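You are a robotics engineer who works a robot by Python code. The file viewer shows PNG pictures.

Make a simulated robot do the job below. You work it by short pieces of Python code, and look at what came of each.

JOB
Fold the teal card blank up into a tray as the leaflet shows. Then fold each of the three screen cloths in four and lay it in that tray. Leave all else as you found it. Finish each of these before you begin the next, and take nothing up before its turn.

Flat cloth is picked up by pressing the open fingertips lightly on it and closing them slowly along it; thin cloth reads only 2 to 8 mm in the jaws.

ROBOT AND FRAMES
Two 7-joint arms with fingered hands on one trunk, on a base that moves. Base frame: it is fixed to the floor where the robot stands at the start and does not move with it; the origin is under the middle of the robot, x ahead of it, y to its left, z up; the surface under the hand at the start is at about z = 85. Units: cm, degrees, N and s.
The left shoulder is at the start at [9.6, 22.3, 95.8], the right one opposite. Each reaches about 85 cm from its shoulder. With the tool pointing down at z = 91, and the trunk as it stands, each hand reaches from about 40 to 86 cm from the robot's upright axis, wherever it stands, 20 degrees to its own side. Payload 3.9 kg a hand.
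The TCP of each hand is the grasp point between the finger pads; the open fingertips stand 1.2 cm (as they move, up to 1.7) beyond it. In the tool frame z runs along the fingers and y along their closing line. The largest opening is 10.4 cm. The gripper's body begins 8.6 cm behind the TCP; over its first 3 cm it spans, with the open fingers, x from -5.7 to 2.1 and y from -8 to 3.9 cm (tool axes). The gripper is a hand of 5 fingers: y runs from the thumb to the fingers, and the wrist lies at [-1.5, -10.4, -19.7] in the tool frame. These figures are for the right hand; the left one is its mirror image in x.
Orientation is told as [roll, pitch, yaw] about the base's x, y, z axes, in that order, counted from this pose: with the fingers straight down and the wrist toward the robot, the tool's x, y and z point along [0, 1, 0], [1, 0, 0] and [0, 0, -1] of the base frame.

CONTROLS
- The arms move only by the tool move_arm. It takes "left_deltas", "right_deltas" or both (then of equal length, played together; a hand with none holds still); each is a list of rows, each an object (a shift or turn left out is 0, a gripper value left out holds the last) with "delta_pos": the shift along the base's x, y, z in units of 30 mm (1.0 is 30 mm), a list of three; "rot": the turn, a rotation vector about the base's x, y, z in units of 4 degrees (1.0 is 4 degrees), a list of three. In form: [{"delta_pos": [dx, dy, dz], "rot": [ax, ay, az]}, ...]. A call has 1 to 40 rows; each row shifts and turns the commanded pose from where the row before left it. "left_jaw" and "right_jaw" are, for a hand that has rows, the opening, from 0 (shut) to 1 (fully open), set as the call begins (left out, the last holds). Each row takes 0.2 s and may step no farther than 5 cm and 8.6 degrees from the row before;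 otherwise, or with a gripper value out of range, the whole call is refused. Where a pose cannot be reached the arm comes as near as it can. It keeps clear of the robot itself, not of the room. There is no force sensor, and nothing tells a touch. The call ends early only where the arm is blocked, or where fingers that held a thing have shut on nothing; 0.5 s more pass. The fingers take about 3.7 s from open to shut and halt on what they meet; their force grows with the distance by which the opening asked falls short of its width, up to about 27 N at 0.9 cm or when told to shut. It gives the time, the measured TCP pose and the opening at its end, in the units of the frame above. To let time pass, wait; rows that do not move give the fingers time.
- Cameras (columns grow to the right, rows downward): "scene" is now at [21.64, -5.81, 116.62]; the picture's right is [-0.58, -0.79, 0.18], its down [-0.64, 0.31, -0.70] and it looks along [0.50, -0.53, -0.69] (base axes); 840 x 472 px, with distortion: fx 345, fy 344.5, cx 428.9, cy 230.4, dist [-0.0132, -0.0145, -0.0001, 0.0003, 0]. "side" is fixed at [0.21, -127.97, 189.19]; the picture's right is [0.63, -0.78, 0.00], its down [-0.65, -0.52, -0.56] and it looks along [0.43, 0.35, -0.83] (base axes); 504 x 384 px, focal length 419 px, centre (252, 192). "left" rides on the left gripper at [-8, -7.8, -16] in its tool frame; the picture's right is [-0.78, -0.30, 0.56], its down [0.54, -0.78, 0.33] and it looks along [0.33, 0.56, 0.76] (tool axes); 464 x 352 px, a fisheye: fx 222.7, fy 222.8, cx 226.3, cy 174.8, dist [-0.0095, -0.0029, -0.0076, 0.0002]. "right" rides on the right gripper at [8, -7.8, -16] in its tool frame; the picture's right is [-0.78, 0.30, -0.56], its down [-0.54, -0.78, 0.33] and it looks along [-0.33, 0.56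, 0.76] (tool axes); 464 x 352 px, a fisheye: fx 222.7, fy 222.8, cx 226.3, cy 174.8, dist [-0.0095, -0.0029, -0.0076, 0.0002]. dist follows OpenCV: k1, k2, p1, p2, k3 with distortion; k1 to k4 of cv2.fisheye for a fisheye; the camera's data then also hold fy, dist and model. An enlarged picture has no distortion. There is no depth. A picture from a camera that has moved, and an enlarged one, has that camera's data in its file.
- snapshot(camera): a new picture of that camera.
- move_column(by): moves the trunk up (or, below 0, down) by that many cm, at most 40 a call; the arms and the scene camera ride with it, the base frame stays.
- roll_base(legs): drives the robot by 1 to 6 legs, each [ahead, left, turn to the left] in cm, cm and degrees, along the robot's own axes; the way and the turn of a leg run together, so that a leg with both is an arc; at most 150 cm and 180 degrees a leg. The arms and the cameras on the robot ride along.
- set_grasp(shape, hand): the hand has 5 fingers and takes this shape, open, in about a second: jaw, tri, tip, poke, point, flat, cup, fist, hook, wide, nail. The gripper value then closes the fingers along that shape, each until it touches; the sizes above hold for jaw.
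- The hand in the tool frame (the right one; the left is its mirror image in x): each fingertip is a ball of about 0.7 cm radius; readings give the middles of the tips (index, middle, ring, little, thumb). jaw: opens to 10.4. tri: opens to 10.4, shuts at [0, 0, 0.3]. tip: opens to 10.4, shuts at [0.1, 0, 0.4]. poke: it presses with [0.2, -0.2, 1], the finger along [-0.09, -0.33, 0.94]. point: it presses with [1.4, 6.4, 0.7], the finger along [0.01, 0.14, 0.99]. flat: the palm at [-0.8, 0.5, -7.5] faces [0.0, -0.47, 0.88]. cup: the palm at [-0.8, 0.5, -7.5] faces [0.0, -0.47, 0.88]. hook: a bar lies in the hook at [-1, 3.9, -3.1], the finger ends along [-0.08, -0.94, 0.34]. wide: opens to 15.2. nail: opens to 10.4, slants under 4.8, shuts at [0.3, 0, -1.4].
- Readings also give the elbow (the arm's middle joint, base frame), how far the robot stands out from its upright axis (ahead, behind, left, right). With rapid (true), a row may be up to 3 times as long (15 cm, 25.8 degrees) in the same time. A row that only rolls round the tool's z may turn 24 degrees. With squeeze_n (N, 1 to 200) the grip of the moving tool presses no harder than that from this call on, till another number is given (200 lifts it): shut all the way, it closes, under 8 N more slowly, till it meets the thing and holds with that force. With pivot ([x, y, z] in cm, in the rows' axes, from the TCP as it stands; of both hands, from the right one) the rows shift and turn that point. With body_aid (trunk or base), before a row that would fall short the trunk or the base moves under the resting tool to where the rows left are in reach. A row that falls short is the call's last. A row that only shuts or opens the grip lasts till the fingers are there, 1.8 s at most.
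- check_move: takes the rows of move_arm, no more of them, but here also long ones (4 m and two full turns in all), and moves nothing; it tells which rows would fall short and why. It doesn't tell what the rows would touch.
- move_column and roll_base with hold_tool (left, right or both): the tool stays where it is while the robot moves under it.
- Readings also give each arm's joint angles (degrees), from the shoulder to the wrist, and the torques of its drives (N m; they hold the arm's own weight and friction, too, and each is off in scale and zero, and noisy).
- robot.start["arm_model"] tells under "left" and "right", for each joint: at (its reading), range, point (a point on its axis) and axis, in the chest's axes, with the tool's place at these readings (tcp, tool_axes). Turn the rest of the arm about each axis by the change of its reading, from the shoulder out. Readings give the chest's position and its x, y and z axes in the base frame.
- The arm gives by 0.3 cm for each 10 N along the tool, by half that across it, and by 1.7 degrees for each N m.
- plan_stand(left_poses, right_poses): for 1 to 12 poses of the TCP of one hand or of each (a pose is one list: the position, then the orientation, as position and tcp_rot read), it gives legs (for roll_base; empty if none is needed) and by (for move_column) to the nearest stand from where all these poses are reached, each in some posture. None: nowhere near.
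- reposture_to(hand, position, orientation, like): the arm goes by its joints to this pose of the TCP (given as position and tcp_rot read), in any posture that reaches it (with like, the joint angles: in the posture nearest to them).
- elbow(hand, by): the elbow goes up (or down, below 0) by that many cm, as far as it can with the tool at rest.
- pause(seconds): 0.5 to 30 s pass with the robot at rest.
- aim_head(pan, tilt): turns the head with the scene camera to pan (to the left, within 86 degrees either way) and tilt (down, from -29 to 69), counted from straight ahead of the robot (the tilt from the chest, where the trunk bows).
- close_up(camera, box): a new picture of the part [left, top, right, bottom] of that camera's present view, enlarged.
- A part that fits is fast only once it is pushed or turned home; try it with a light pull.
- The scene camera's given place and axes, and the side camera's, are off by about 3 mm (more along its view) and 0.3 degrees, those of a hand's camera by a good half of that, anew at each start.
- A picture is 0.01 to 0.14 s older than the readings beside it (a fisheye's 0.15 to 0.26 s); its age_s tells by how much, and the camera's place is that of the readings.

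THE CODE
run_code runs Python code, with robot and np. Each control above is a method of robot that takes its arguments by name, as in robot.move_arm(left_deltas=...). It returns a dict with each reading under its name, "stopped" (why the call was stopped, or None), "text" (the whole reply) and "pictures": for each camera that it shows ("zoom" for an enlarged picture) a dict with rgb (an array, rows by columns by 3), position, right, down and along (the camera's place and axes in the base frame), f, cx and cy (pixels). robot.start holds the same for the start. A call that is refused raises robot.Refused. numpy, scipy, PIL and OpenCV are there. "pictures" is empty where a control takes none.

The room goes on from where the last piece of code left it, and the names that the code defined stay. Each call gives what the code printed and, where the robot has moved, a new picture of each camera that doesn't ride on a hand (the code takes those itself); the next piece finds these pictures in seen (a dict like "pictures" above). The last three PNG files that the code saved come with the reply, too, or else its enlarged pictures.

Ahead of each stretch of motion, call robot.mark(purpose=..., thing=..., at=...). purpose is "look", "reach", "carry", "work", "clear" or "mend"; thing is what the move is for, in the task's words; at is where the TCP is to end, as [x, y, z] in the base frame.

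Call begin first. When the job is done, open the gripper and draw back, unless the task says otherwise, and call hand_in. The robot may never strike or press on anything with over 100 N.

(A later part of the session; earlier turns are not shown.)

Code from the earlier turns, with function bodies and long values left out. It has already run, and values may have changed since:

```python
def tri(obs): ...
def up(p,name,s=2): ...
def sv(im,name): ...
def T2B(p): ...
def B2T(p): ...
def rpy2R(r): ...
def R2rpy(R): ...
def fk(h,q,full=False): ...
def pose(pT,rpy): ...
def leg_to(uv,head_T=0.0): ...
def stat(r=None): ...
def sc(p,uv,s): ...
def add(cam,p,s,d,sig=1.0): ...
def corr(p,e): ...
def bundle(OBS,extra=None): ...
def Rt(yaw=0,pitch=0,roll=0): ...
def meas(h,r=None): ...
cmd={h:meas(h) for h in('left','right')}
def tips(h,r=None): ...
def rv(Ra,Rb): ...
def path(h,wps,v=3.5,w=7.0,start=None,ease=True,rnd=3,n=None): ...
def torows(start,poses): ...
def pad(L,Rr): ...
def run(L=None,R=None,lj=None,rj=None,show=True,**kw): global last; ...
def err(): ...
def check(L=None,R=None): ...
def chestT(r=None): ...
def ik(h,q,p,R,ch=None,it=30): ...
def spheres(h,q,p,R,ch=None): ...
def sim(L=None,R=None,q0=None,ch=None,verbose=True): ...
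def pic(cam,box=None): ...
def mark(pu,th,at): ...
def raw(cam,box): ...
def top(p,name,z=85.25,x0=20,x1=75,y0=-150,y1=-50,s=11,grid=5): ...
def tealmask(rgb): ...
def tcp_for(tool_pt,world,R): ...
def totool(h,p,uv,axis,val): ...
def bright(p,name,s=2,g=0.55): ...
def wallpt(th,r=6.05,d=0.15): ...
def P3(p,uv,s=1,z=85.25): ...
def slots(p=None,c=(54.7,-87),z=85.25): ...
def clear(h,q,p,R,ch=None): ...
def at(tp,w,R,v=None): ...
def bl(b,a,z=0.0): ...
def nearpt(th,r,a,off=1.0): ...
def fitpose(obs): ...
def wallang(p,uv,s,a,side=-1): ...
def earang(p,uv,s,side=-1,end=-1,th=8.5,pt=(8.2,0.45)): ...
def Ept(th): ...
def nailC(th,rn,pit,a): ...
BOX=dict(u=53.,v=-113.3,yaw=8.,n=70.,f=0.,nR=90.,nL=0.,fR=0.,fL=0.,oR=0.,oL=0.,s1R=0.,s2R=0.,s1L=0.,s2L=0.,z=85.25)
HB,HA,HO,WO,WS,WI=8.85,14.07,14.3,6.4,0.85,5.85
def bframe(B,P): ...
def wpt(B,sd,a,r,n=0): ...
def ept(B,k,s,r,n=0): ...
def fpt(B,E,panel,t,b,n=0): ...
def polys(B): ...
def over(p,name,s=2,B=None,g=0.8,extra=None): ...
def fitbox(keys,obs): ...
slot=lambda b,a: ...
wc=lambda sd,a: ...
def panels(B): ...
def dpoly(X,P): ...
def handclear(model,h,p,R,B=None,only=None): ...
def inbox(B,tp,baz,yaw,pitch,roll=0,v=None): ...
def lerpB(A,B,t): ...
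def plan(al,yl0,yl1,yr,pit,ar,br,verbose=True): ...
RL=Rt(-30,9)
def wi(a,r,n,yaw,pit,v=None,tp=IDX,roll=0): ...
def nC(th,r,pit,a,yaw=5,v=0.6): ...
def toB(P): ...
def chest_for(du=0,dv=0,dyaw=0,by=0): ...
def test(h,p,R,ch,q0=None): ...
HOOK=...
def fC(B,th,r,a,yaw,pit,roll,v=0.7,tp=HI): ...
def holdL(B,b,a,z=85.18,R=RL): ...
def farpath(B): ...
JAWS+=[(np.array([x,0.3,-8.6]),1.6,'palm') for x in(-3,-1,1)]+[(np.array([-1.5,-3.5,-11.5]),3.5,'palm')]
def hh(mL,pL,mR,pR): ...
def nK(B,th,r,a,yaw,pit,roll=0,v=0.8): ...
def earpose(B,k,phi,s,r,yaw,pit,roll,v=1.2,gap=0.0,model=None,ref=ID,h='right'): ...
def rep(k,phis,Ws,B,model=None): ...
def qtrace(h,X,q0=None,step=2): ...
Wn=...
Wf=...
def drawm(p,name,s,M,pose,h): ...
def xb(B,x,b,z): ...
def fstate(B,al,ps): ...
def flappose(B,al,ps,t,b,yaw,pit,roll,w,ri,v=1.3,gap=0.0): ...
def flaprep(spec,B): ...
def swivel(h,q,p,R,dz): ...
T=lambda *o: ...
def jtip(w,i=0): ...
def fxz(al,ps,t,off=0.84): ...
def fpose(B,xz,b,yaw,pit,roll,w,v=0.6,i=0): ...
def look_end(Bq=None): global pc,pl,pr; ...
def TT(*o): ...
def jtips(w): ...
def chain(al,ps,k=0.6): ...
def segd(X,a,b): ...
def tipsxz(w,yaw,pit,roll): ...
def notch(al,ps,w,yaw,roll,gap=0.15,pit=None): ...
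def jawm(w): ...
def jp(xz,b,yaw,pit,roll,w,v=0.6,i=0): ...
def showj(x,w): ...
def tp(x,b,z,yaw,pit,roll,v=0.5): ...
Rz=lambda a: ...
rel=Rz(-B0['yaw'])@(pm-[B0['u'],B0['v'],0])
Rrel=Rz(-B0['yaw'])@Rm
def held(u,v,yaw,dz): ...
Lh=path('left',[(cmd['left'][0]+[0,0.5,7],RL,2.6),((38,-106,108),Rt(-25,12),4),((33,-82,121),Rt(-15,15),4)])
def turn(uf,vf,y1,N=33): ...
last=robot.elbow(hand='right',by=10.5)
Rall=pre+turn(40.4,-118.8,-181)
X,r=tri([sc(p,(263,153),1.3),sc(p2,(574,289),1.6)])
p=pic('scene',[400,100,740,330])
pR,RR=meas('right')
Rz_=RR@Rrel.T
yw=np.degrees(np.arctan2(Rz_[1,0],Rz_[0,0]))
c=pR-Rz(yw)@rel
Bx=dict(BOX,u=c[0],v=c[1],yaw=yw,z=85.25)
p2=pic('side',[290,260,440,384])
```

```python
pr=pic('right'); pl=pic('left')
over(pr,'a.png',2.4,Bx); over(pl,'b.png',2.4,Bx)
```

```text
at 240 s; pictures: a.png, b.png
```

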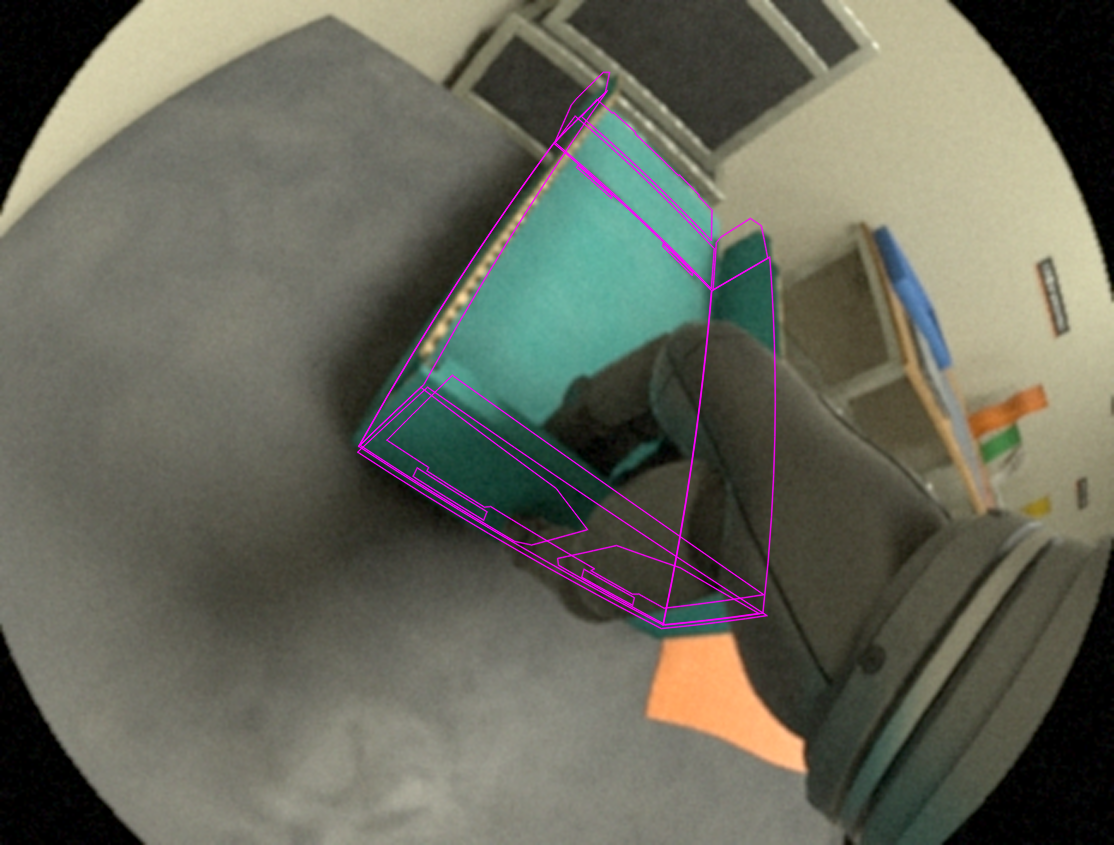

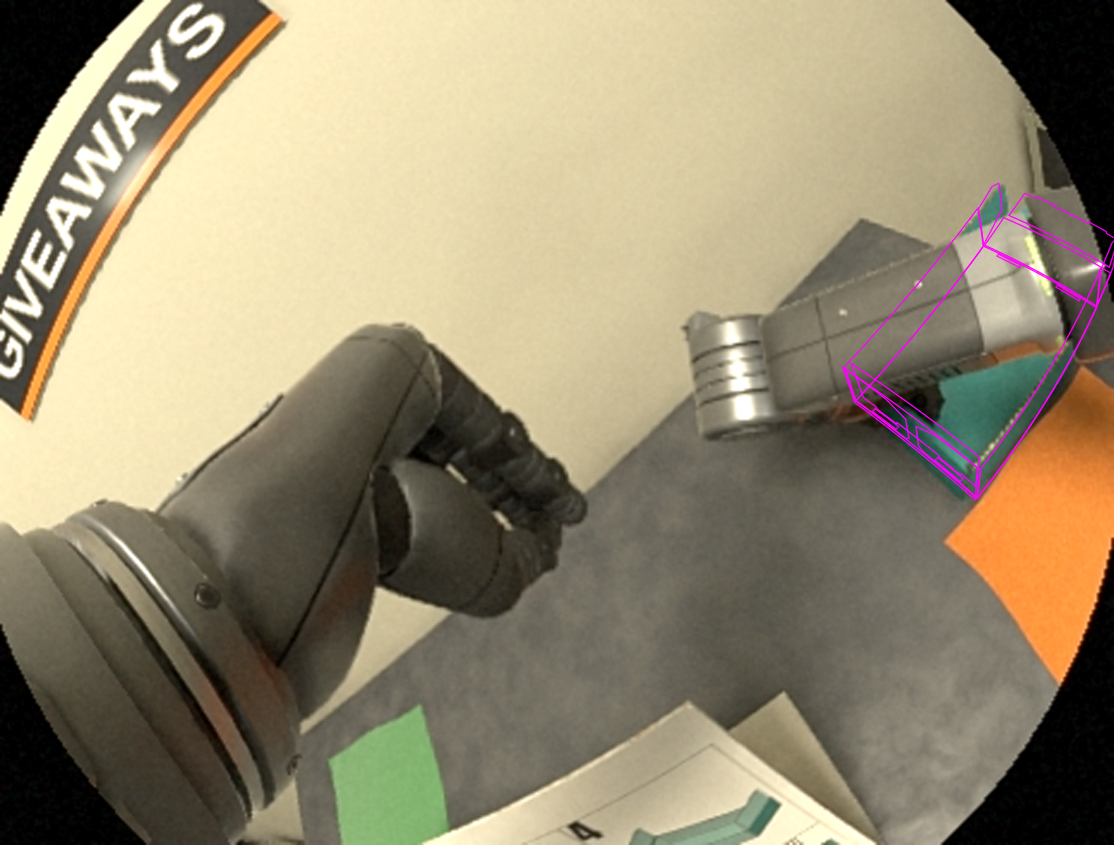

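```python
g=held(41.0,-118.7,-180,-0.3)
R1=path('right',[(held(41.0,-118.7,-180,0.4)[0],g[1],0.5),(g[0],g[1],0.4)],rnd=2)
run(None,R1)
mark('clear','teal card blank',g[0])
run(None,[cmd['right']]*1,rj=0.36)
p=pic('scene',[450,150,570,260]); bright(p,'a.png',1.3,0.6)
pr=pic('right',[120,110,330,290]); bright(pr,'b.png',1.8,0.6)
print(last['right_fingertips'])
```

```text
t 241.3 chest [-16.74 -93.67 122.32]
  left [ 32.98 -81.63 120.83] err [-0.02  0.37 -0.17] [ 0.16 -0.15  0.01] w 0.0 elb [ 11.17 -49.48 125.6 ] q [ 96  45 -66 120  63 -84  57] tq [16.37 -0.58  8.03 -0.59]
  right [  43.12 -104.26   88.21] err [-0.19  0.09  0.42] [-0.3   0.1  -0.16] w 0.97 elb [  18.76 -110.7   115.2 ] q [  79   -6  -99   33   62 -103  130] tq [14.56 -0.78  2.03  0.11]
t 242.8 chest [-16.63 -93.69 122.31]
  left [ 33.02 -81.63 120.82] err [ 0.02  0.37 -0.18] [ 0.19 -0.05  0.01] w 0.0 elb [ 11.17 -49.48 125.6 ] q [ 97  45 -66 120  63 -84  57] tq [16.78  0.52  8.5  -0.19]
  right [  43.08 -104.24   87.82] err [-0.23  0.11  0.03] [-0.2   0.1  -0.06] w 3.72 elb [  18.76 -110.7   115.1 ] q [  78   -6  -99   33   62 -103  130] tq [19.21 -0.55  2.51 -0.12]
[[0.63, 2.54, 0.5], [-1.14, 2.63, 0.41], [-2.69, 2.65, 0.09], [-4.21, 2.82, -1.15], [0.01, -2.7, 0.33]]
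at 243 s; pictures: scene, side, a.png, b.png
```

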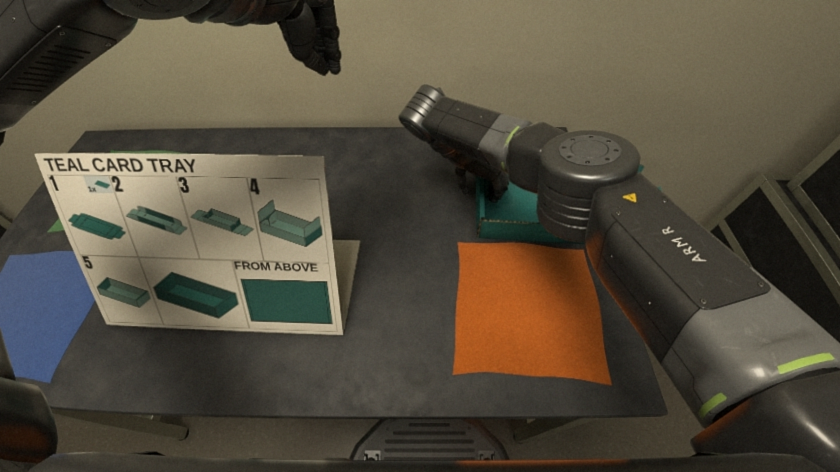

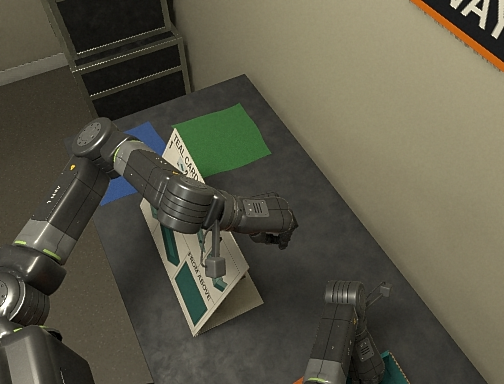

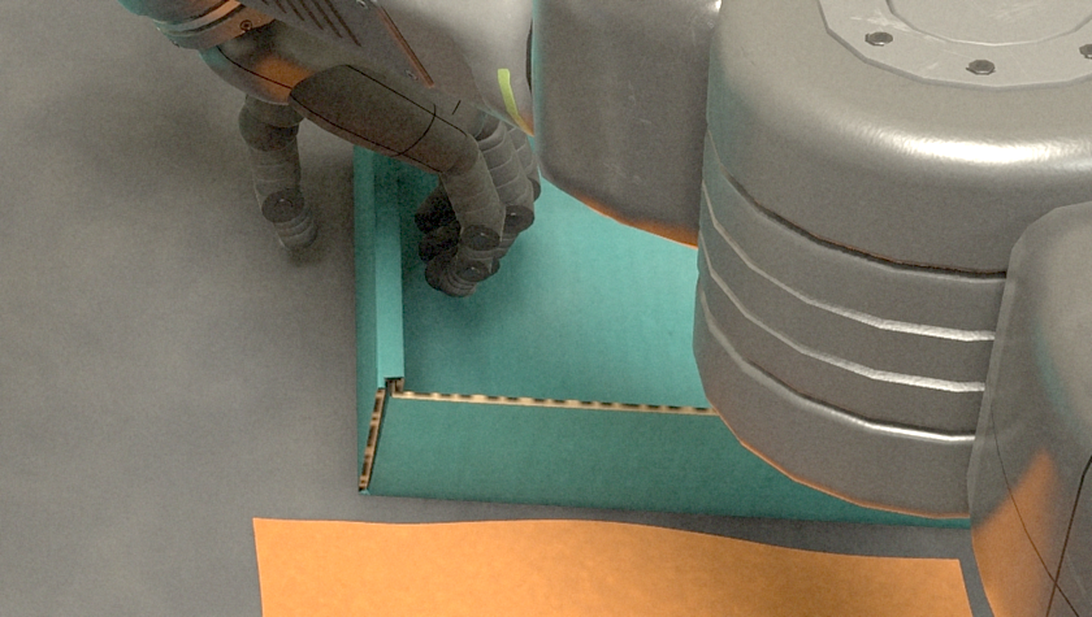

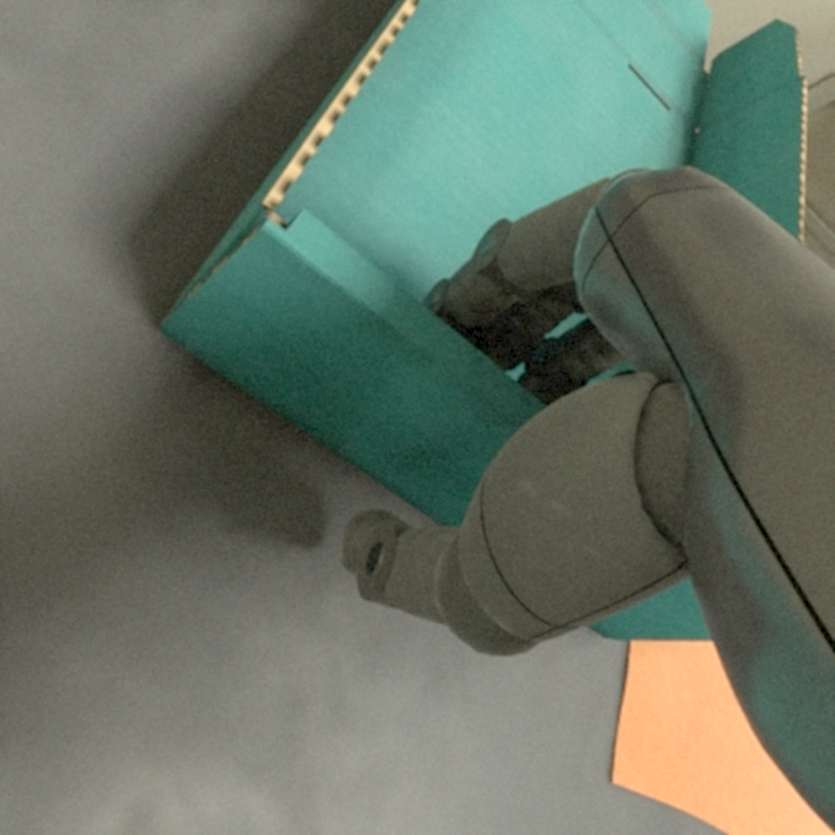

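```python
BOX.update(u=41,v=-118.7,yaw=-3,n=90,f=90,nR=0,fR=-5,oR=0,s1R=0,s2R=0,nL=90,fL=90,oL=90,s1L=90,s2L=90)
pr2=pic('right',[190,20,340,140]); bright(pr2,'c.png',1.6,0.7)
ps_=pic('side',[350,335,420,384]); bright(ps_,'b.png',1.6,0.7)
fitbox(['u','v','yaw'],[(lambda B:bframe(B,[-HB-0.15,HO+0.15,-0.25])[0],p,(361,493),1.3),(lambda B:bframe(B,[HB+0.15,HO+0.15,-0.25])[0],pr,(161,326),1.8),(lambda B:bframe(B,[-4.6,-13.75,0])[0],pr,(648,86),1.8)])
over(p,'a.png',1.3); over(pr2,'c.png',1.6); over(ps_,'b.png',1.6)
for w in Wn: print(w[0],R2rpy(w[1]))
for w in Wf: print(w[0],R2rpy(w[1]))
```

```text
{'u': 40.2, 'v': -118.4, 'yaw': -3.9} res [0.23 0.21 0.07]
[  20.57 -135.19   85.03] [ 3.   -9.    0.57]
[  23.56 -137.39   86.09] [ 9.   -3.    0.57]
[  27.61 -137.08   87.68] [14.    2.    0.57]
[  30.45 -134.42   88.58] [16.    5.    0.57]
[  31.43 -130.92   88.8 ] [17.    5.    0.57]
[  31.26 -128.98   88.75] [17.    5.    0.57]
[  30.67 -127.6    88.62] [17.    5.    0.57]
[  46.19 -137.97   86.42] [16.   -4.    7.57]
[  43.76 -138.38   87.16] [18.   -3.    9.57]
[  41.27 -137.49   87.86] [19.   -2.   11.57]
[  39.76 -135.62   88.35] [19.   -2.   13.57]
[  39.19 -133.01   88.52] [19.   -3.   15.57]
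[  39.7  -131.21   88.37] [19.   -4.   17.57]
[  40.38 -129.82   88.21] [19.   -4.   17.57]
at 243 s; pictures: a.png, c.png, b.png
```

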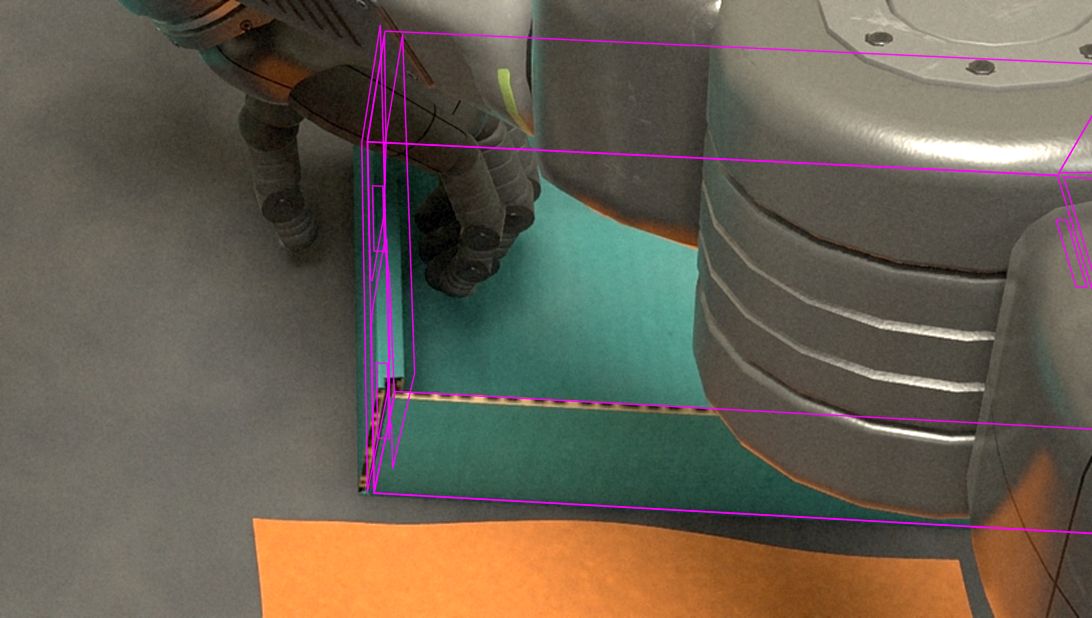

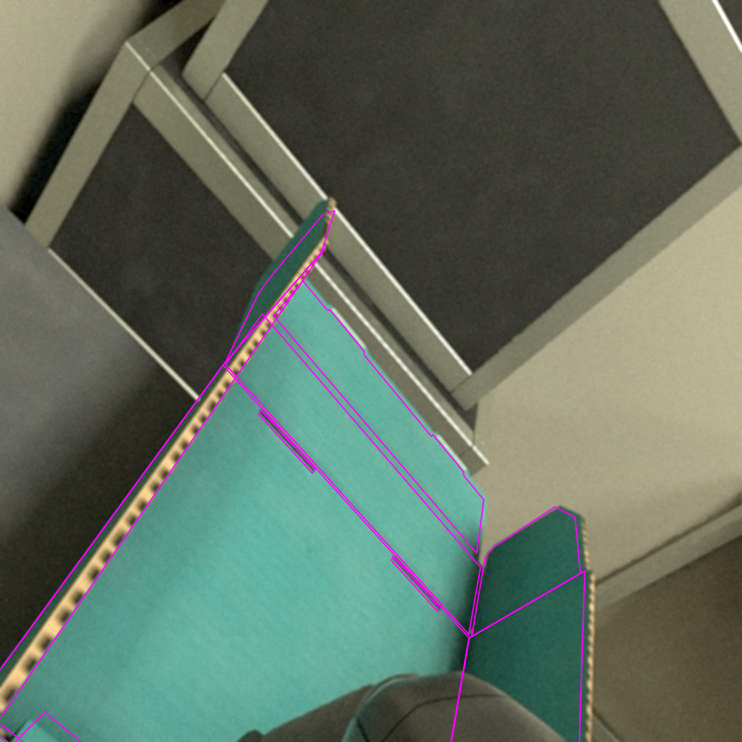

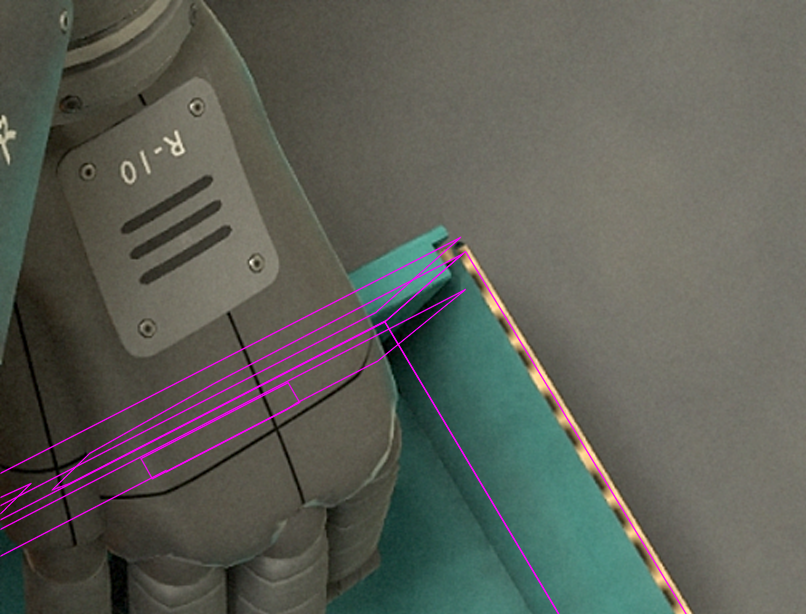

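```python
B=dict(BOX)
phn=[-8,15,45,75,105,125,143]
Wn=[earpose(B,'nR',ph,s,r,5,pit,ro,gap=(0.6 if ph<0 else 0)) for ph,s,r,pit,ro in zip(phn,[5.2,5.6,6,6.1,6.2,6.3,6.3],[3.2,3.3,3.8,4,4.1,4.1,4.1],[9,3,-2,-5,-5,-5,-5],[3,9,14,16,17,17,17])]
hL=holdL(B,1.3,0.9,z=85.1)
for ph,w in zip(phn,Wn):
    print(ph,w[0],handclear(HOOK,'right',w[0],w[1],dict(B,nR=ph)),hh(JAWS,hL,HOOK,w))
p0,R0_=cmd['right']
preN=(Wn[0][0]+[-1.0,-1.5,8],Wn[0][1])
R1=path('right',[(p0+[-0.2,0,7.5],R0_,2.5),(np.array([33,-113,99.]),Rt(-60,3,0)),(np.array([23,-130,98.]),Rt(-18,7,2)),preN],v=3.2,w=7,rnd=3)
print(len(R1))
L1=path('left',[(np.array([37.5,-103,109.]),Rt(-24,12)),(hL[0]+[0,0.8,11],RL),(hL[0]+[0,0,3.0],RL,2.0)],v=3.2,rnd=3)
L1=[cmd['left']]*max(0,len(R1)+2-len(L1))+L1
print(len(L1),hL[0])
q=sim(L1,R1); qtrace('right',R1,step=3); check(L1,R1)
for x in R1[:8]: print(x[0],handclear(jawm(3.7),'right',x[0],x[1],B))
```

```text
-8 [  21.57 -136.91   85.96] {'nR': (0.9, 'mid2.0')} (np.float64(17.6), 'p', 'th0.0')
15 [  24.69 -138.44   86.42] {'n': (1.74, 'th0.0'), 'nR': (0.3, 'mid1.7'), 'oR': (2.12, 'mid0.3'), 'iR': (2.05, 'mid0.7')} (np.float64(17.7), 'p', 'th0.0')
45 [  28.5  -138.08   87.26] {'nR': (0.29, 'idx1.3'), 'oR': (2.06, 'mid0.0'), 'iR': (2.02, 'mid0.0')} (np.float64(15.8), 'palm', 'th0.0')
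75 [  31.26 -135.5    87.68] {'nR': (0.28, 'idx1.0'), 'oR': (2.17, 'ring0.0'), 'iR': (2.37, 'ring0.0')} (np.float64(12.5), 'palm', 'th0.0')
105 [  32.23 -132.02   87.78] {'base': (2.39, 'mid0.0'), 'nR': (0.29, 'idx0.0'), 'oR': (2.21, 'ring0.0')} (np.float64(9.0), 'palm', 'th0.0')
125 [  32.03 -130.06   87.78] {'base': (2.25, 'mid0.0'), 'nR': (0.29, 'idx0.0'), 'oR': (2.21, 'ring0.0')} (np.float64(7.2), 'palm', 'th0.0')
143 [  31.23 -128.41   87.78] {'base': (2.21, 'ring0.0'), 'nR': (0.28, 'idx0.0'), 'oR': (2.34, 'ring0.0')} (np.float64(6.0), 'palm', 'th0.0')
19
21 [  41.9  -117.07   85.1 ]
21 rows {'left -ikerr': (-0.0, 20, ''), 'left elbowbend': (42.5, 20, ''), 'left limit': (4.3, 20, 2), 'left leaflet': (4.3, 13, 'fore'), 'left wall': (23.9, 16, 'palm'), 'left table': (9.8, 20, 'palm'), 'right -ikerr': (-0.0, 20, ''), 'right elbowbend': (34.1, 0, ''), 'right limit': (3.3, 5, 6), 'right leaflet': (13.7, 4, 'wrist'), 'right wall': (13.7, 0, 'cam'), 'right table': (10.5, 0, 'palm'), 'arms': (-1.8, 9, ('cam', 'wrist'))}
   left end q [ 71 -19 -91  42  39 -44  50] elbow [ 15.78 -83.55 111.77]
   right end q [  87  107 -109  122   58  -26   32] elbow [ -20.38 -147.66  122.38]
0 [  79   -5  -99   34   62 -103  130] 0.0 [  19 -111  115]
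3 [  85    2  -97   50   64 -110  133] 0.0 [  20 -115  119]
6 [  89   23  -98   90   62 -111  135] 0.0 [  18 -127  121]
9 [  93   44 -102  119   53 -103  124] 0.0 [  12 -137  123]
12 [  96   72 -109  135   38  -84  102] 0.0 [   0 -146  123]
15 [  95   99 -112  134   37  -50   66] 0.0 [ -16 -148  121]
18 [  87  107 -109  122   58  -26   32] 0.0 [ -20 -148  122]
left hand would fall short: row 6 (row 6: the arm would meet the other arm; short by 1.7 cm and 1.0 degrees; the last pose is in reach with the trunk moved by -15.0 cm; with body_aid the robot looks for a place from which the rows are in reach)
left fingertips at the last pose, as now bent (base frame): [[24.5, -146.8, 87.7], [26.3, -146.0, 87.5], [27.4, -145.0, 88.0], [28.7, -144.1, 89.3], [25.2, -145.6, 88.0]]
right fingertips at the last pose, as now bent (base frame): [[-0.5, -157.9, 94.0], [-1.1, -159.5, 93.9], [-1.8, -161.0, 94.2], [-2.3, -162.4, 95.4], [-5.6, -156.5, 93.2]]
[  43.29 -104.35   88.6 ] {'base': (2.34, 'idxT'), 'nL': (1.92, 'ringT'), 'fL': (1.69, 'idxT'), 'oL': (1.8, 'th'), 'iL': (1.07, 'idxT')}
[  43.25 -104.35   90.22] {'nL': (2.06, 'ringT'), 'fL': (1.69, 'idxT'), 'oL': (1.8, 'th'), 'iL': (1.07, 'idxT')}
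[  43.18 -104.35   92.65] {'fL': (2.23, 'idxT'), 'oL': (1.86, 'th'), 'iL': (1.2, 'idxT')}
[  42.45 -104.94   94.59] {'oL': (2.42, 'th')}
[  40.98 -106.18   96.  ] {}
[  38.78 -108.06   96.88] {}
[  36.52 -109.99   97.71] {}
[  34.36 -112.04   98.39] {}
at 243 s; pictures: scene, side
```

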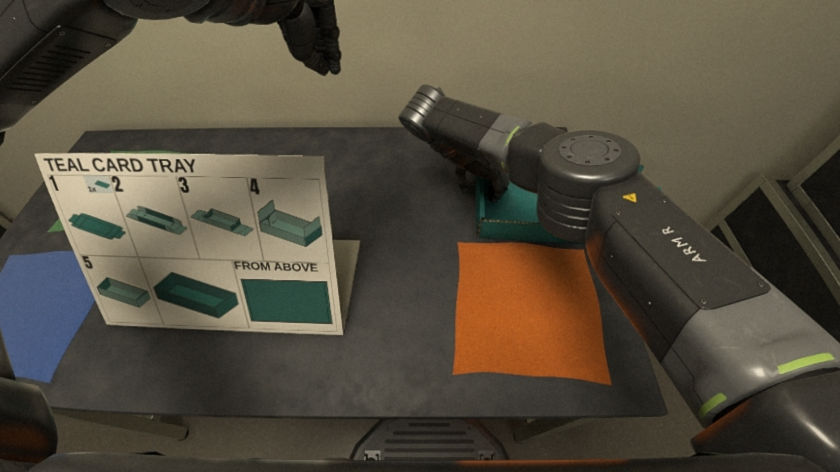

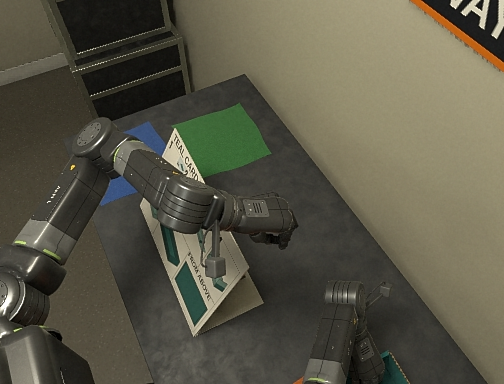

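```python
L1=path('left',[(np.array([37.5,-103,109.]),Rt(-24,12)),(hL[0]+[0,0.8,11],RL),(hL[0]+[0,0,2.4],RL,2.2)],v=3.4,rnd=3)
L1=[cmd['left']]*8+L1
R1=path('right',[(p0+[-0.2,0,7.5],R0_,2.5),(np.array([33,-114,99.]),Rt(-60,3,0)),(np.array([24,-130,98.]),Rt(-18,7,2)),preN],v=3.2,w=7,rnd=3)
q=sim(L1,R1)
a={}
Lp,Rp,n=pad(L1,R1)
t=robot.check_move(left_deltas=torows(cmd['left'],Lp),right_deltas=torows(cmd['right'],Rp))['text']; print(t[:300])
if t.startswith('every row'):
    mark('reach','teal card blank (near ear of the second end)',preN[0])
    run(L1,R1)
    last=robot.set_grasp(shape='hook',hand='right'); err()
    pc=pic('scene',[460,120,720,290]); over(pc,'a.png',1.3)
    pr=pic('right'); over(pr,'b.png',2.2)
```

```text
27 rows {'left -ikerr': (-0.0, 26, ''), 'left elbowbend': (41.5, 26, ''), 'left limit': (4.0, 26, 2), 'left leaflet': (4.3, 19, 'fore'), 'left wall': (23.9, 23, 'palm'), 'left table': (9.2, 26, 'palm'), 'right -ikerr': (-0.0, 26, ''), 'right elbowbend': (34.1, 0, ''), 'right limit': (3.4, 5, 6), 'right leaflet': (13.9, 4, 'wrist'), 'right wall': (13.7, 0, 'cam'), 'right table': (10.5, 0, 'palm'), 'arms': (13.9, 4, ('palm', 'wrist'))}
   left end q [ 70 -19 -91  41  39 -44  50] elbow [ 15.59 -83.73 111.5 ]
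   right end q [  87  107 -109  122   58  -26   32] elbow [ -20.39 -147.66  122.36]
every row is in reach
left fingertips at the last pose, as now bent (base frame): [[24.5, -146.8, 87.1], [26.3, -146.0, 87.0], [27.4, -145.0, 87.4], [28.7, -144.0, 88.7], [25.2, -145.5, 87.4]]
right fingertips at the last pose, as now bent (base frame): [[-0.5, -157.9, 94.0], [-1.1, -159.5, 94.0], [
t 249.5 chest [-16.83 -94.21 122.3 ]
  left [  41.85 -116.94   87.31] err [-0.05  0.13 -0.19] [0.14 0.04 0.08] w 0.0 elb [ 15.65 -83.22 111.1 ] q [ 69 -17 -89  44  37 -44  50] tq [21.4  -2.6   5.9   3.44]
  right [  20.36 -138.34   93.98] err [-0.21  0.08  0.02] [ 0.2   0.   -0.11] w 3.77 elb [ -21.06 -147.87  121.1 ] q [  94  108 -114  124   57  -30   32] tq [ 2.72 -0.65  5.98  1.25]
t 251.1 chest [-16.84 -94.22 122.3 ]
  left [  41.84 -116.96   87.33] err [-0.06  0.12 -0.17] [0.14 0.04 0.08] w 0.0 elb [ 15.65 -83.22 111.1 ] q [ 69 -17 -89  44  37 -44  50] tq [21.15 -2.32  6.38  3.79]
  right [  20.34 -138.35   93.98] err [-0.23  0.07  0.02] [ 0.1   0.   -0.13] w 4.0 elb [ -21.06 -147.87  121.1 ] q [  94  108 -114  124   57  -30   32] tq [ 2.79 -0.11  5.99  1.32]
at 251 s; pictures: scene, side, a.png, b.png
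```

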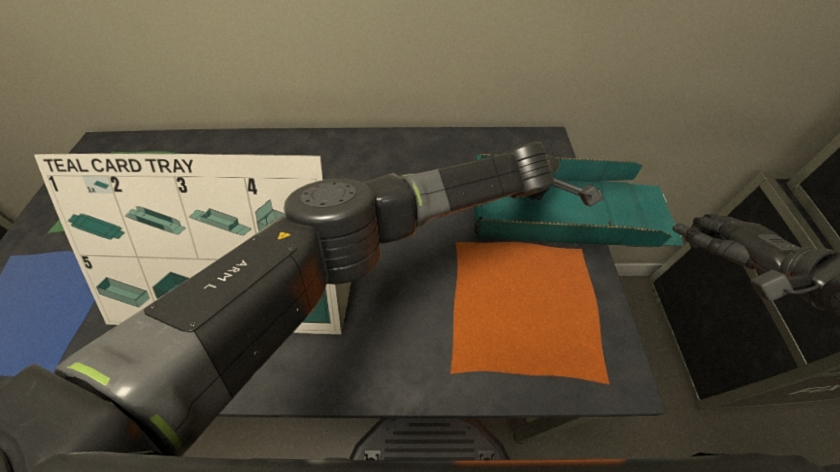

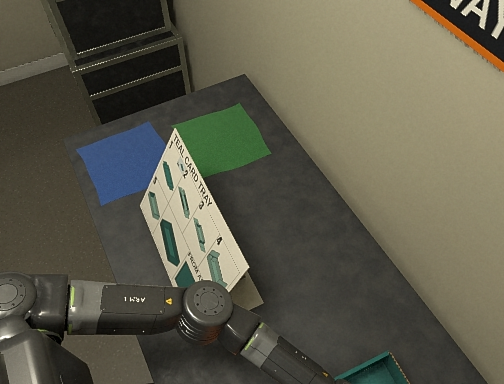

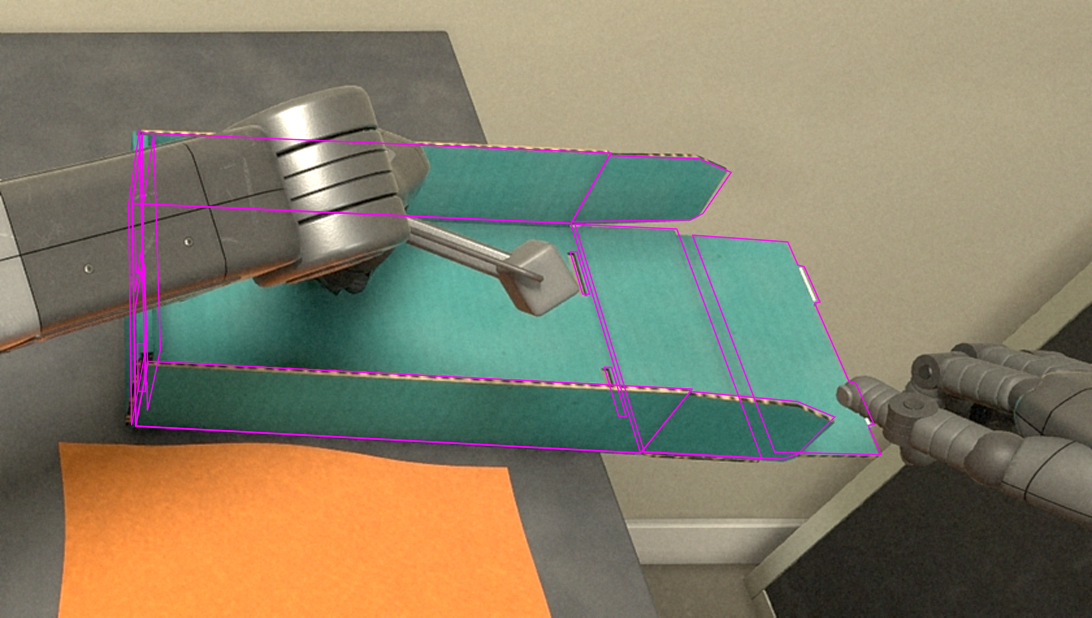

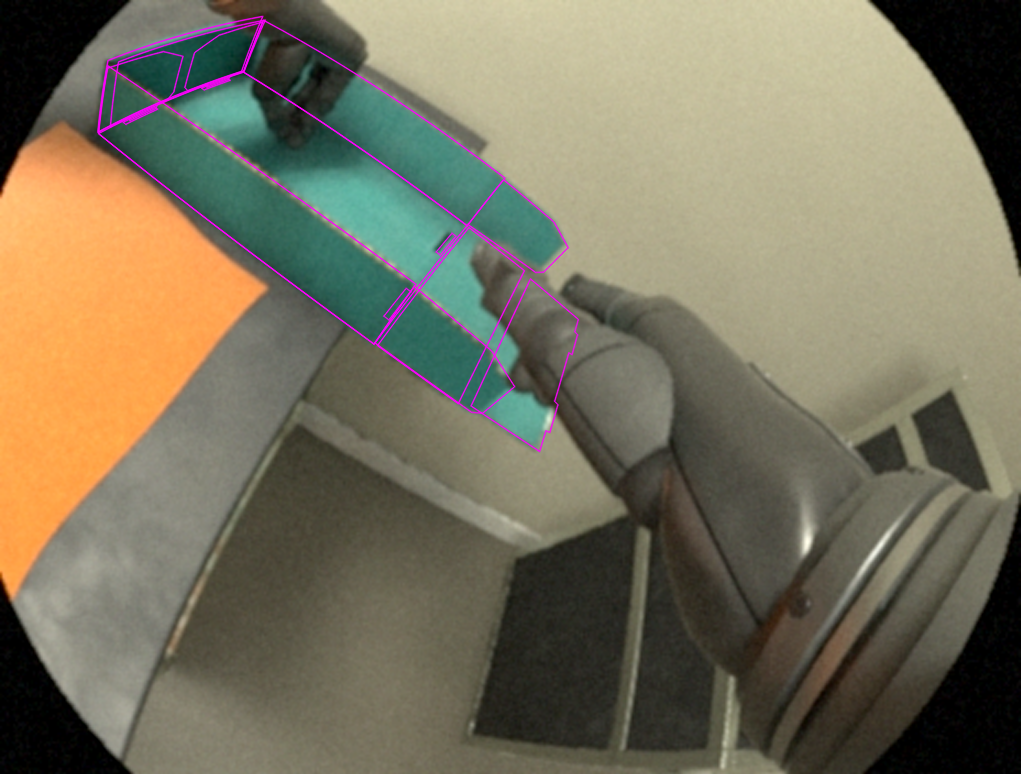

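```python
print(last['right_fingertips'], [ (np.round(c,1),n) for c,r,n in HOOK if n.endswith('0.0')])
mark('work','teal card blank (near ear of the second end)',Wn[-1][0])
L1=path('left',[(hL[0]+[0,0,1.2],RL,0.8),(hL[0],RL,0.4)],rnd=2)
R1=path('right',[(Wn[0][0]+[-0.3,-0.3,0.8],Wn[0][1],2.2)]+Wn,rnd=2)
sim(L1,R1)
run(L1,R1)
pc=pic('scene',[500,130,720,280]); over(pc,'a.png',1.3,dict(BOX,nR=143))
pl=pic('left'); over(pl,'b.png',2.2,dict(BOX,nR=143))
```

```text
[[0.84, 3.28, -1.74], [-1.04, 3.88, -0.82], [-2.74, 3.45, -1.4], [-4.69, 2.65, -2.68], [4.93, 4.85, -4.29]] [(array([ 0.7,  3.5, -1.5]), 'idx0.0'), (array([-1. ,  3.9, -1. ]), 'mid0.0'), (array([-2.8,  3.3, -1.5]), 'ring0.0'), (array([-4.8,  2.6, -2.9]), 'lit0.0'), (array([ 4.9,  5. , -4.2]), 'th0.0')]
21 rows {'left -ikerr': (-0.0, 20, ''), 'left elbowbend': (37.7, 20, ''), 'left limit': (3.1, 5, 2), 'left leaflet': (6.4, 0, 'upper'), 'left wall': (23.9, 0, 'palm'), 'left table': (6.8, 5, 'palm'), 'right -ikerr': (-0.0, 20, ''), 'right elbowbend': (92.5, 13, ''), 'right limit': (9.7, 4, 3), 'right leaflet': (42.8, 20, 'cam'), 'right wall': (33.2, 17, 'palm'), 'right table': (9.3, 20, 'palm'), 'arms': (4.4, 20, ('cam', 'cam'))}
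   left end q [ 67 -20 -90  38  36 -40  48] elbow [ 14.64 -84.65 110.2 ]
   right end q [  99   71 -129  101   80  -24   40] elbow [  -0.91 -146.83  122.72]
t 256.6 chest [-16.99 -94.07 122.26]
  left [  41.86 -117.32   86.32] err [-0.05 -0.24  1.22] [-0.23 -0.79 -0.31] w 0.46 elb [ 15.07 -83.9  110.5 ] q [ 68 -19 -89  41  35 -42  49] tq [ 5.29  0.52 -0.42  0.84]
  right [  31.01 -128.32   87.78] err [-0.22  0.1   0.  ] [ 0.1  -0.2   0.15] w 3.98 elb [  -1.66 -146.99  121.5 ] q [  92   73 -120  102   78  -27   40] tq [10.18 -0.22  6.09  0.63]
at 257 s; pictures: scene, side, a.png, b.png
```

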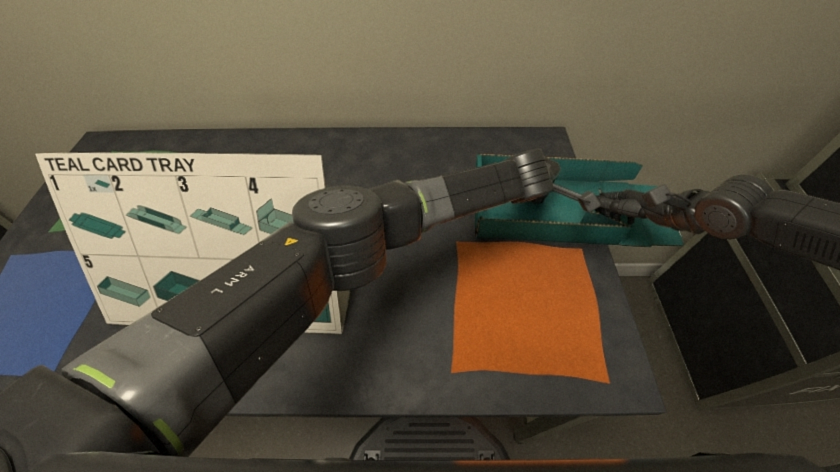

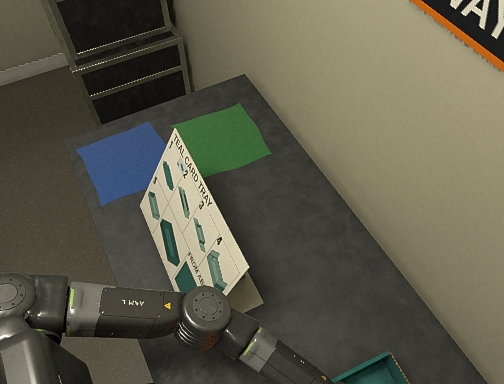

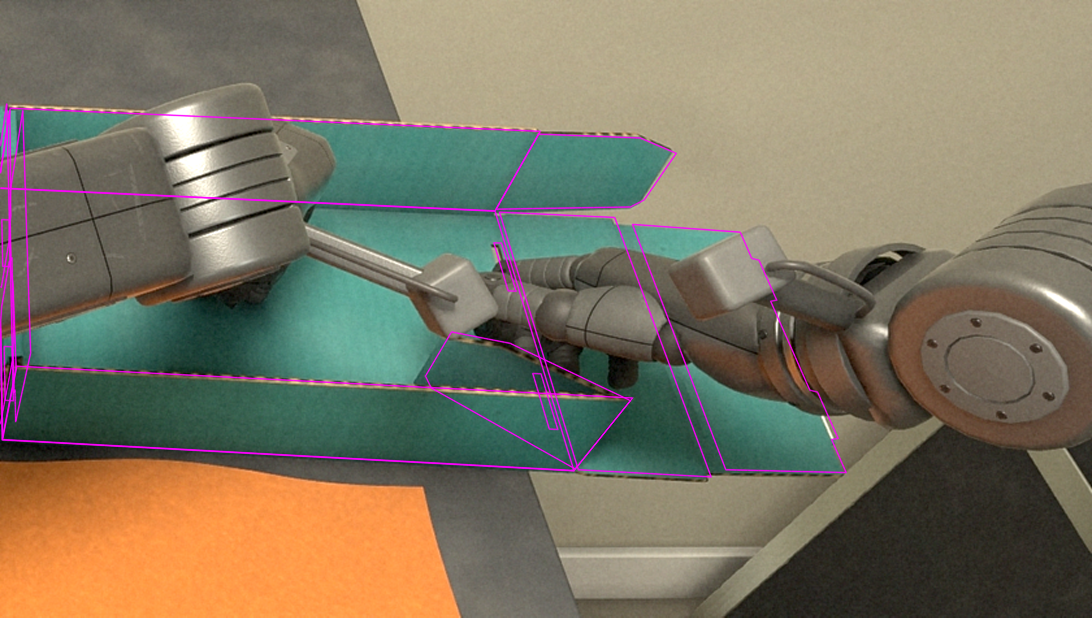

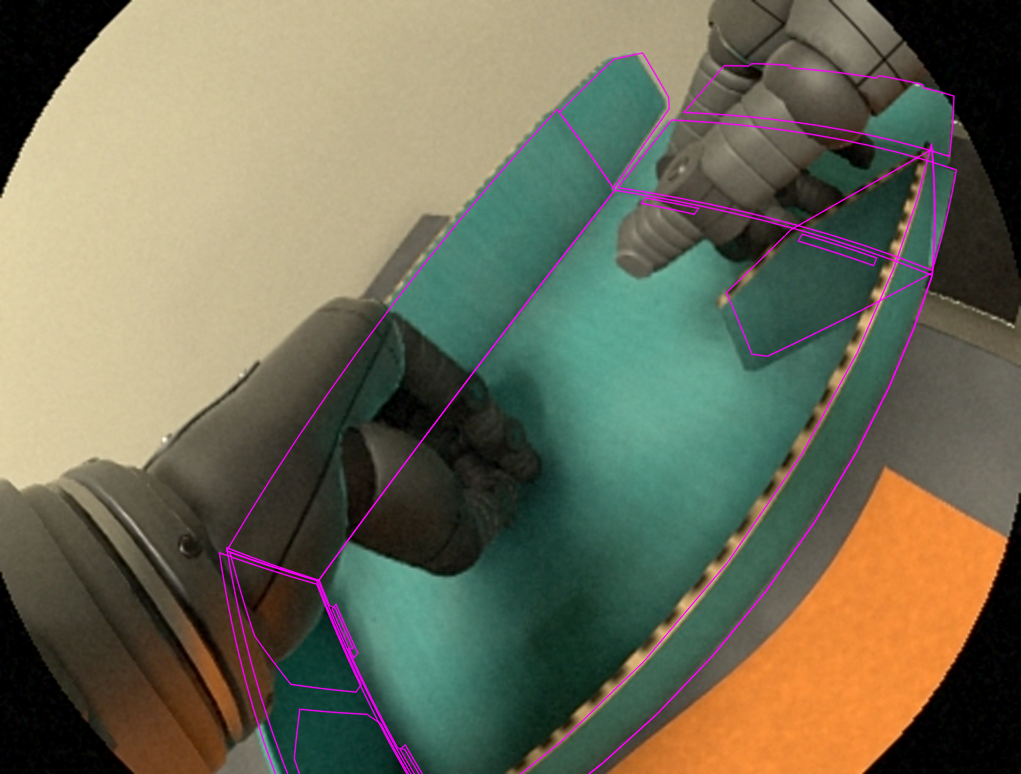

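```python
B=dict(BOX,nR=70)
phf=[-5,25,50,75,105,125,150]
Wf=[earpose(B,'fR',ph,s,r,yw,pit,ro,gap=(0.7 if ph<0 else 0)) for ph,s,r,yw,pit,ro in zip(phf,[4.8,5.2,5.6,5.8,6,6,6],[3.8,4,4.1,4.2,4.2,4.2,4.2],[12,14,16,18,20,22,22],[4,3,2,2,3,4,4],[16,18,19,19,19,19,19])]
for ph,w in zip(phf,Wf):
    print(ph,w[0],handclear(HOOK,'right',w[0],w[1],dict(B,fR=ph)),hh(JAWS,meas('left'),HOOK,w))
R1=path('right',[(Wn[4][0]+[0.8,-0.3,1.6],Wn[4][1],1.5),(np.array([35.,-136.5,92.8]),Rt(3,-2,17),2.2),(Wf[0][0]+[0,0,6.3],Wf[0][1],2.6),(Wf[0][0]+[0.5,0,1.0],Wf[0][1],1.8)]+Wf,rnd=2)
for i,x in enumerate(R1[:18]): print(i,x[0],handclear(HOOK,'right',x[0],x[1],dict(B,fR=-5)))
sim(None,R1)
```

```text
-5 [  46.47 -138.66   86.8 ] {'f': (2.05, 'th0.5'), 'fR': (0.98, 'idx0.0')} (np.float64(14.8), 'p', 'th0.0')
25 [  42.79 -139.28   87.07] {'f': (2.08, 'th0.0'), 'fR': (0.28, 'idx0.0'), 'oR': (2.07, 'mid0.0'), 'iR': (1.91, 'ring0.0')} (np.float64(14.5), 'p', 'th0.0')
50 [  40.17 -138.42   87.24] {'fR': (0.3, 'idx0.0'), 'oR': (2.14, 'mid0.0'), 'iR': (1.96, 'ring0.0')} (np.float64(13.4), 'p', 'th0.0')
75 [  38.52 -136.48   87.34] {'fR': (0.3, 'idx1.0'), 'oR': (2.06, 'ring0.0'), 'iR': (2.42, 'ring0.0')} (np.float64(11.5), 'p', 'th0.0')
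105 [  37.88 -133.93   87.27] {'fR': (0.29, 'idx1.0'), 'oR': (2.05, 'ring0.0')} (np.float64(9.1), 'p', 'th0.0')
125 [  38.28 -132.23   87.19] {'base': (2.23, 'mid0.0'), 'f': (2.21, 'mid2.0'), 'fR': (0.28, 'idx1.3'), 'oR': (2.03, 'ring0.0')} (np.float64(7.4), 'p', 'th0.0')
150 [  38.93 -130.38   87.19] {'base': (2.03, 'ring0.0'), 'f': (1.36, 'ring2.0'), 'fR': (0.29, 'mid2.0'), 'oR': (2.09, 'ring0.0')} (np.float64(5.5), 'p', 'th0.0')
0 [  31.52 -129.05   88.04] {'base': (2.47, 'ring0.0'), 'nR': (-0.73, 'lit1.3'), 'oR': (2.48, 'ring0.0')}
1 [  32.11 -130.32   88.56] {'nR': (0.04, 'ring0.0')}
2 [  32.69 -131.59   89.08] {'nR': (-0.64, 'ring0.7')}
3 [  33.36 -133.01   89.96] {'nR': (0.17, 'mid0.0')}
4 [  34.1  -134.59   91.24] {'nR': (1.54, 'mid0.0')}
5 [  35.12 -136.02   92.36] {}
6 [  37.04 -136.88   92.85] {}
7 [  39.58 -137.36   92.92] {}
8 [  42.12 -137.84   92.99] {}
9 [  44.67 -138.32   93.06] {}
10 [  46.27 -138.61   92.39] {}
11 [  46.68 -138.66   90.8 ] {'fR': (2.02, 'idx0.0')}
12 [  46.85 -138.66   89.01] {'fR': (1.37, 'idx0.0')}
13 [  46.73 -138.66   87.52] {'fR': (1.25, 'idx0.0')}
14 [  45.98 -138.74   86.9 ] {'f': (1.94, 'th0.2'), 'fR': (0.49, 'idx0.0')}
15 [  44.84 -138.93   86.92] {'f': (1.58, 'th0.0'), 'fR': (-0.59, 'idx0.0'), 'oR': (2.27, 'mid0.0'), 'iR': (2.35, 'ring0.0')}
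16 [  43.66 -139.13   87.01] {'f': (1.67, 'th0.0'), 'fR': (-0.68, 'mid0.3'), 'oR': (2.03, 'mid0.0'), 'iR': (1.94, 'ring0.0')}
17 [  42.5  -139.12   87.09] {'f': (2.1, 'th0.0'), 'fR': (-0.82, 'mid1.0'), 'oR': (2.07, 'mid0.0'), 'iR': (1.91, 'ring0.0')}
28 rows {'right -ikerr': (-0.0, 27, ''), 'right elbowbend': (40.3, 13, ''), 'right limit': (25.3, 17, 5), 'right leaflet': (43.5, 0, 'cam'), 'right wall': (19.1, 12, 'palm'), 'right table': (9.6, 0, 'palm'), 'arms': (4.9, 0, ('cam', 'cam'))}
   right end q [  75   63 -100   73  132  -31  -32] elbow [   2.94 -144.38  117.39]
at 257 s; pictures: none, as the robot has not moved
```

```python
mark('work','teal card blank (far ear of the second end)',Wf[-1][0])
run(None,R1)
pc=pic('scene',[500,130,720,280]); over(pc,'a.png',1.3,dict(BOX,nR=70,fR=150))
pl=pic('left'); over(pl,'b.png',2.2,dict(BOX,nR=70,fR=150))
```

```text
t 263.0 chest [-16.95 -94.07 122.27]
  left [  41.98 -117.27   86.32] err [ 0.07 -0.19  1.22] [-0.23 -0.79 -0.31] w 0.22 elb [ 15.2  -83.95 110.9 ] q [ 69 -19 -92  41  37 -41  50] tq [ 4.78 -0.02 -0.81  1.37]
  right [  38.68 -130.29   87.18] err [-0.25  0.09 -0.01] [-0.1  -0.35 -0.26] w 4.0 elb [   2.7  -144.71  117.6 ] q [  75   64 -100   75  130  -30  -30] tq [12.64  3.12  6.39  0.02]
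at 263 s; pictures: scene, side, a.png, b.png
```

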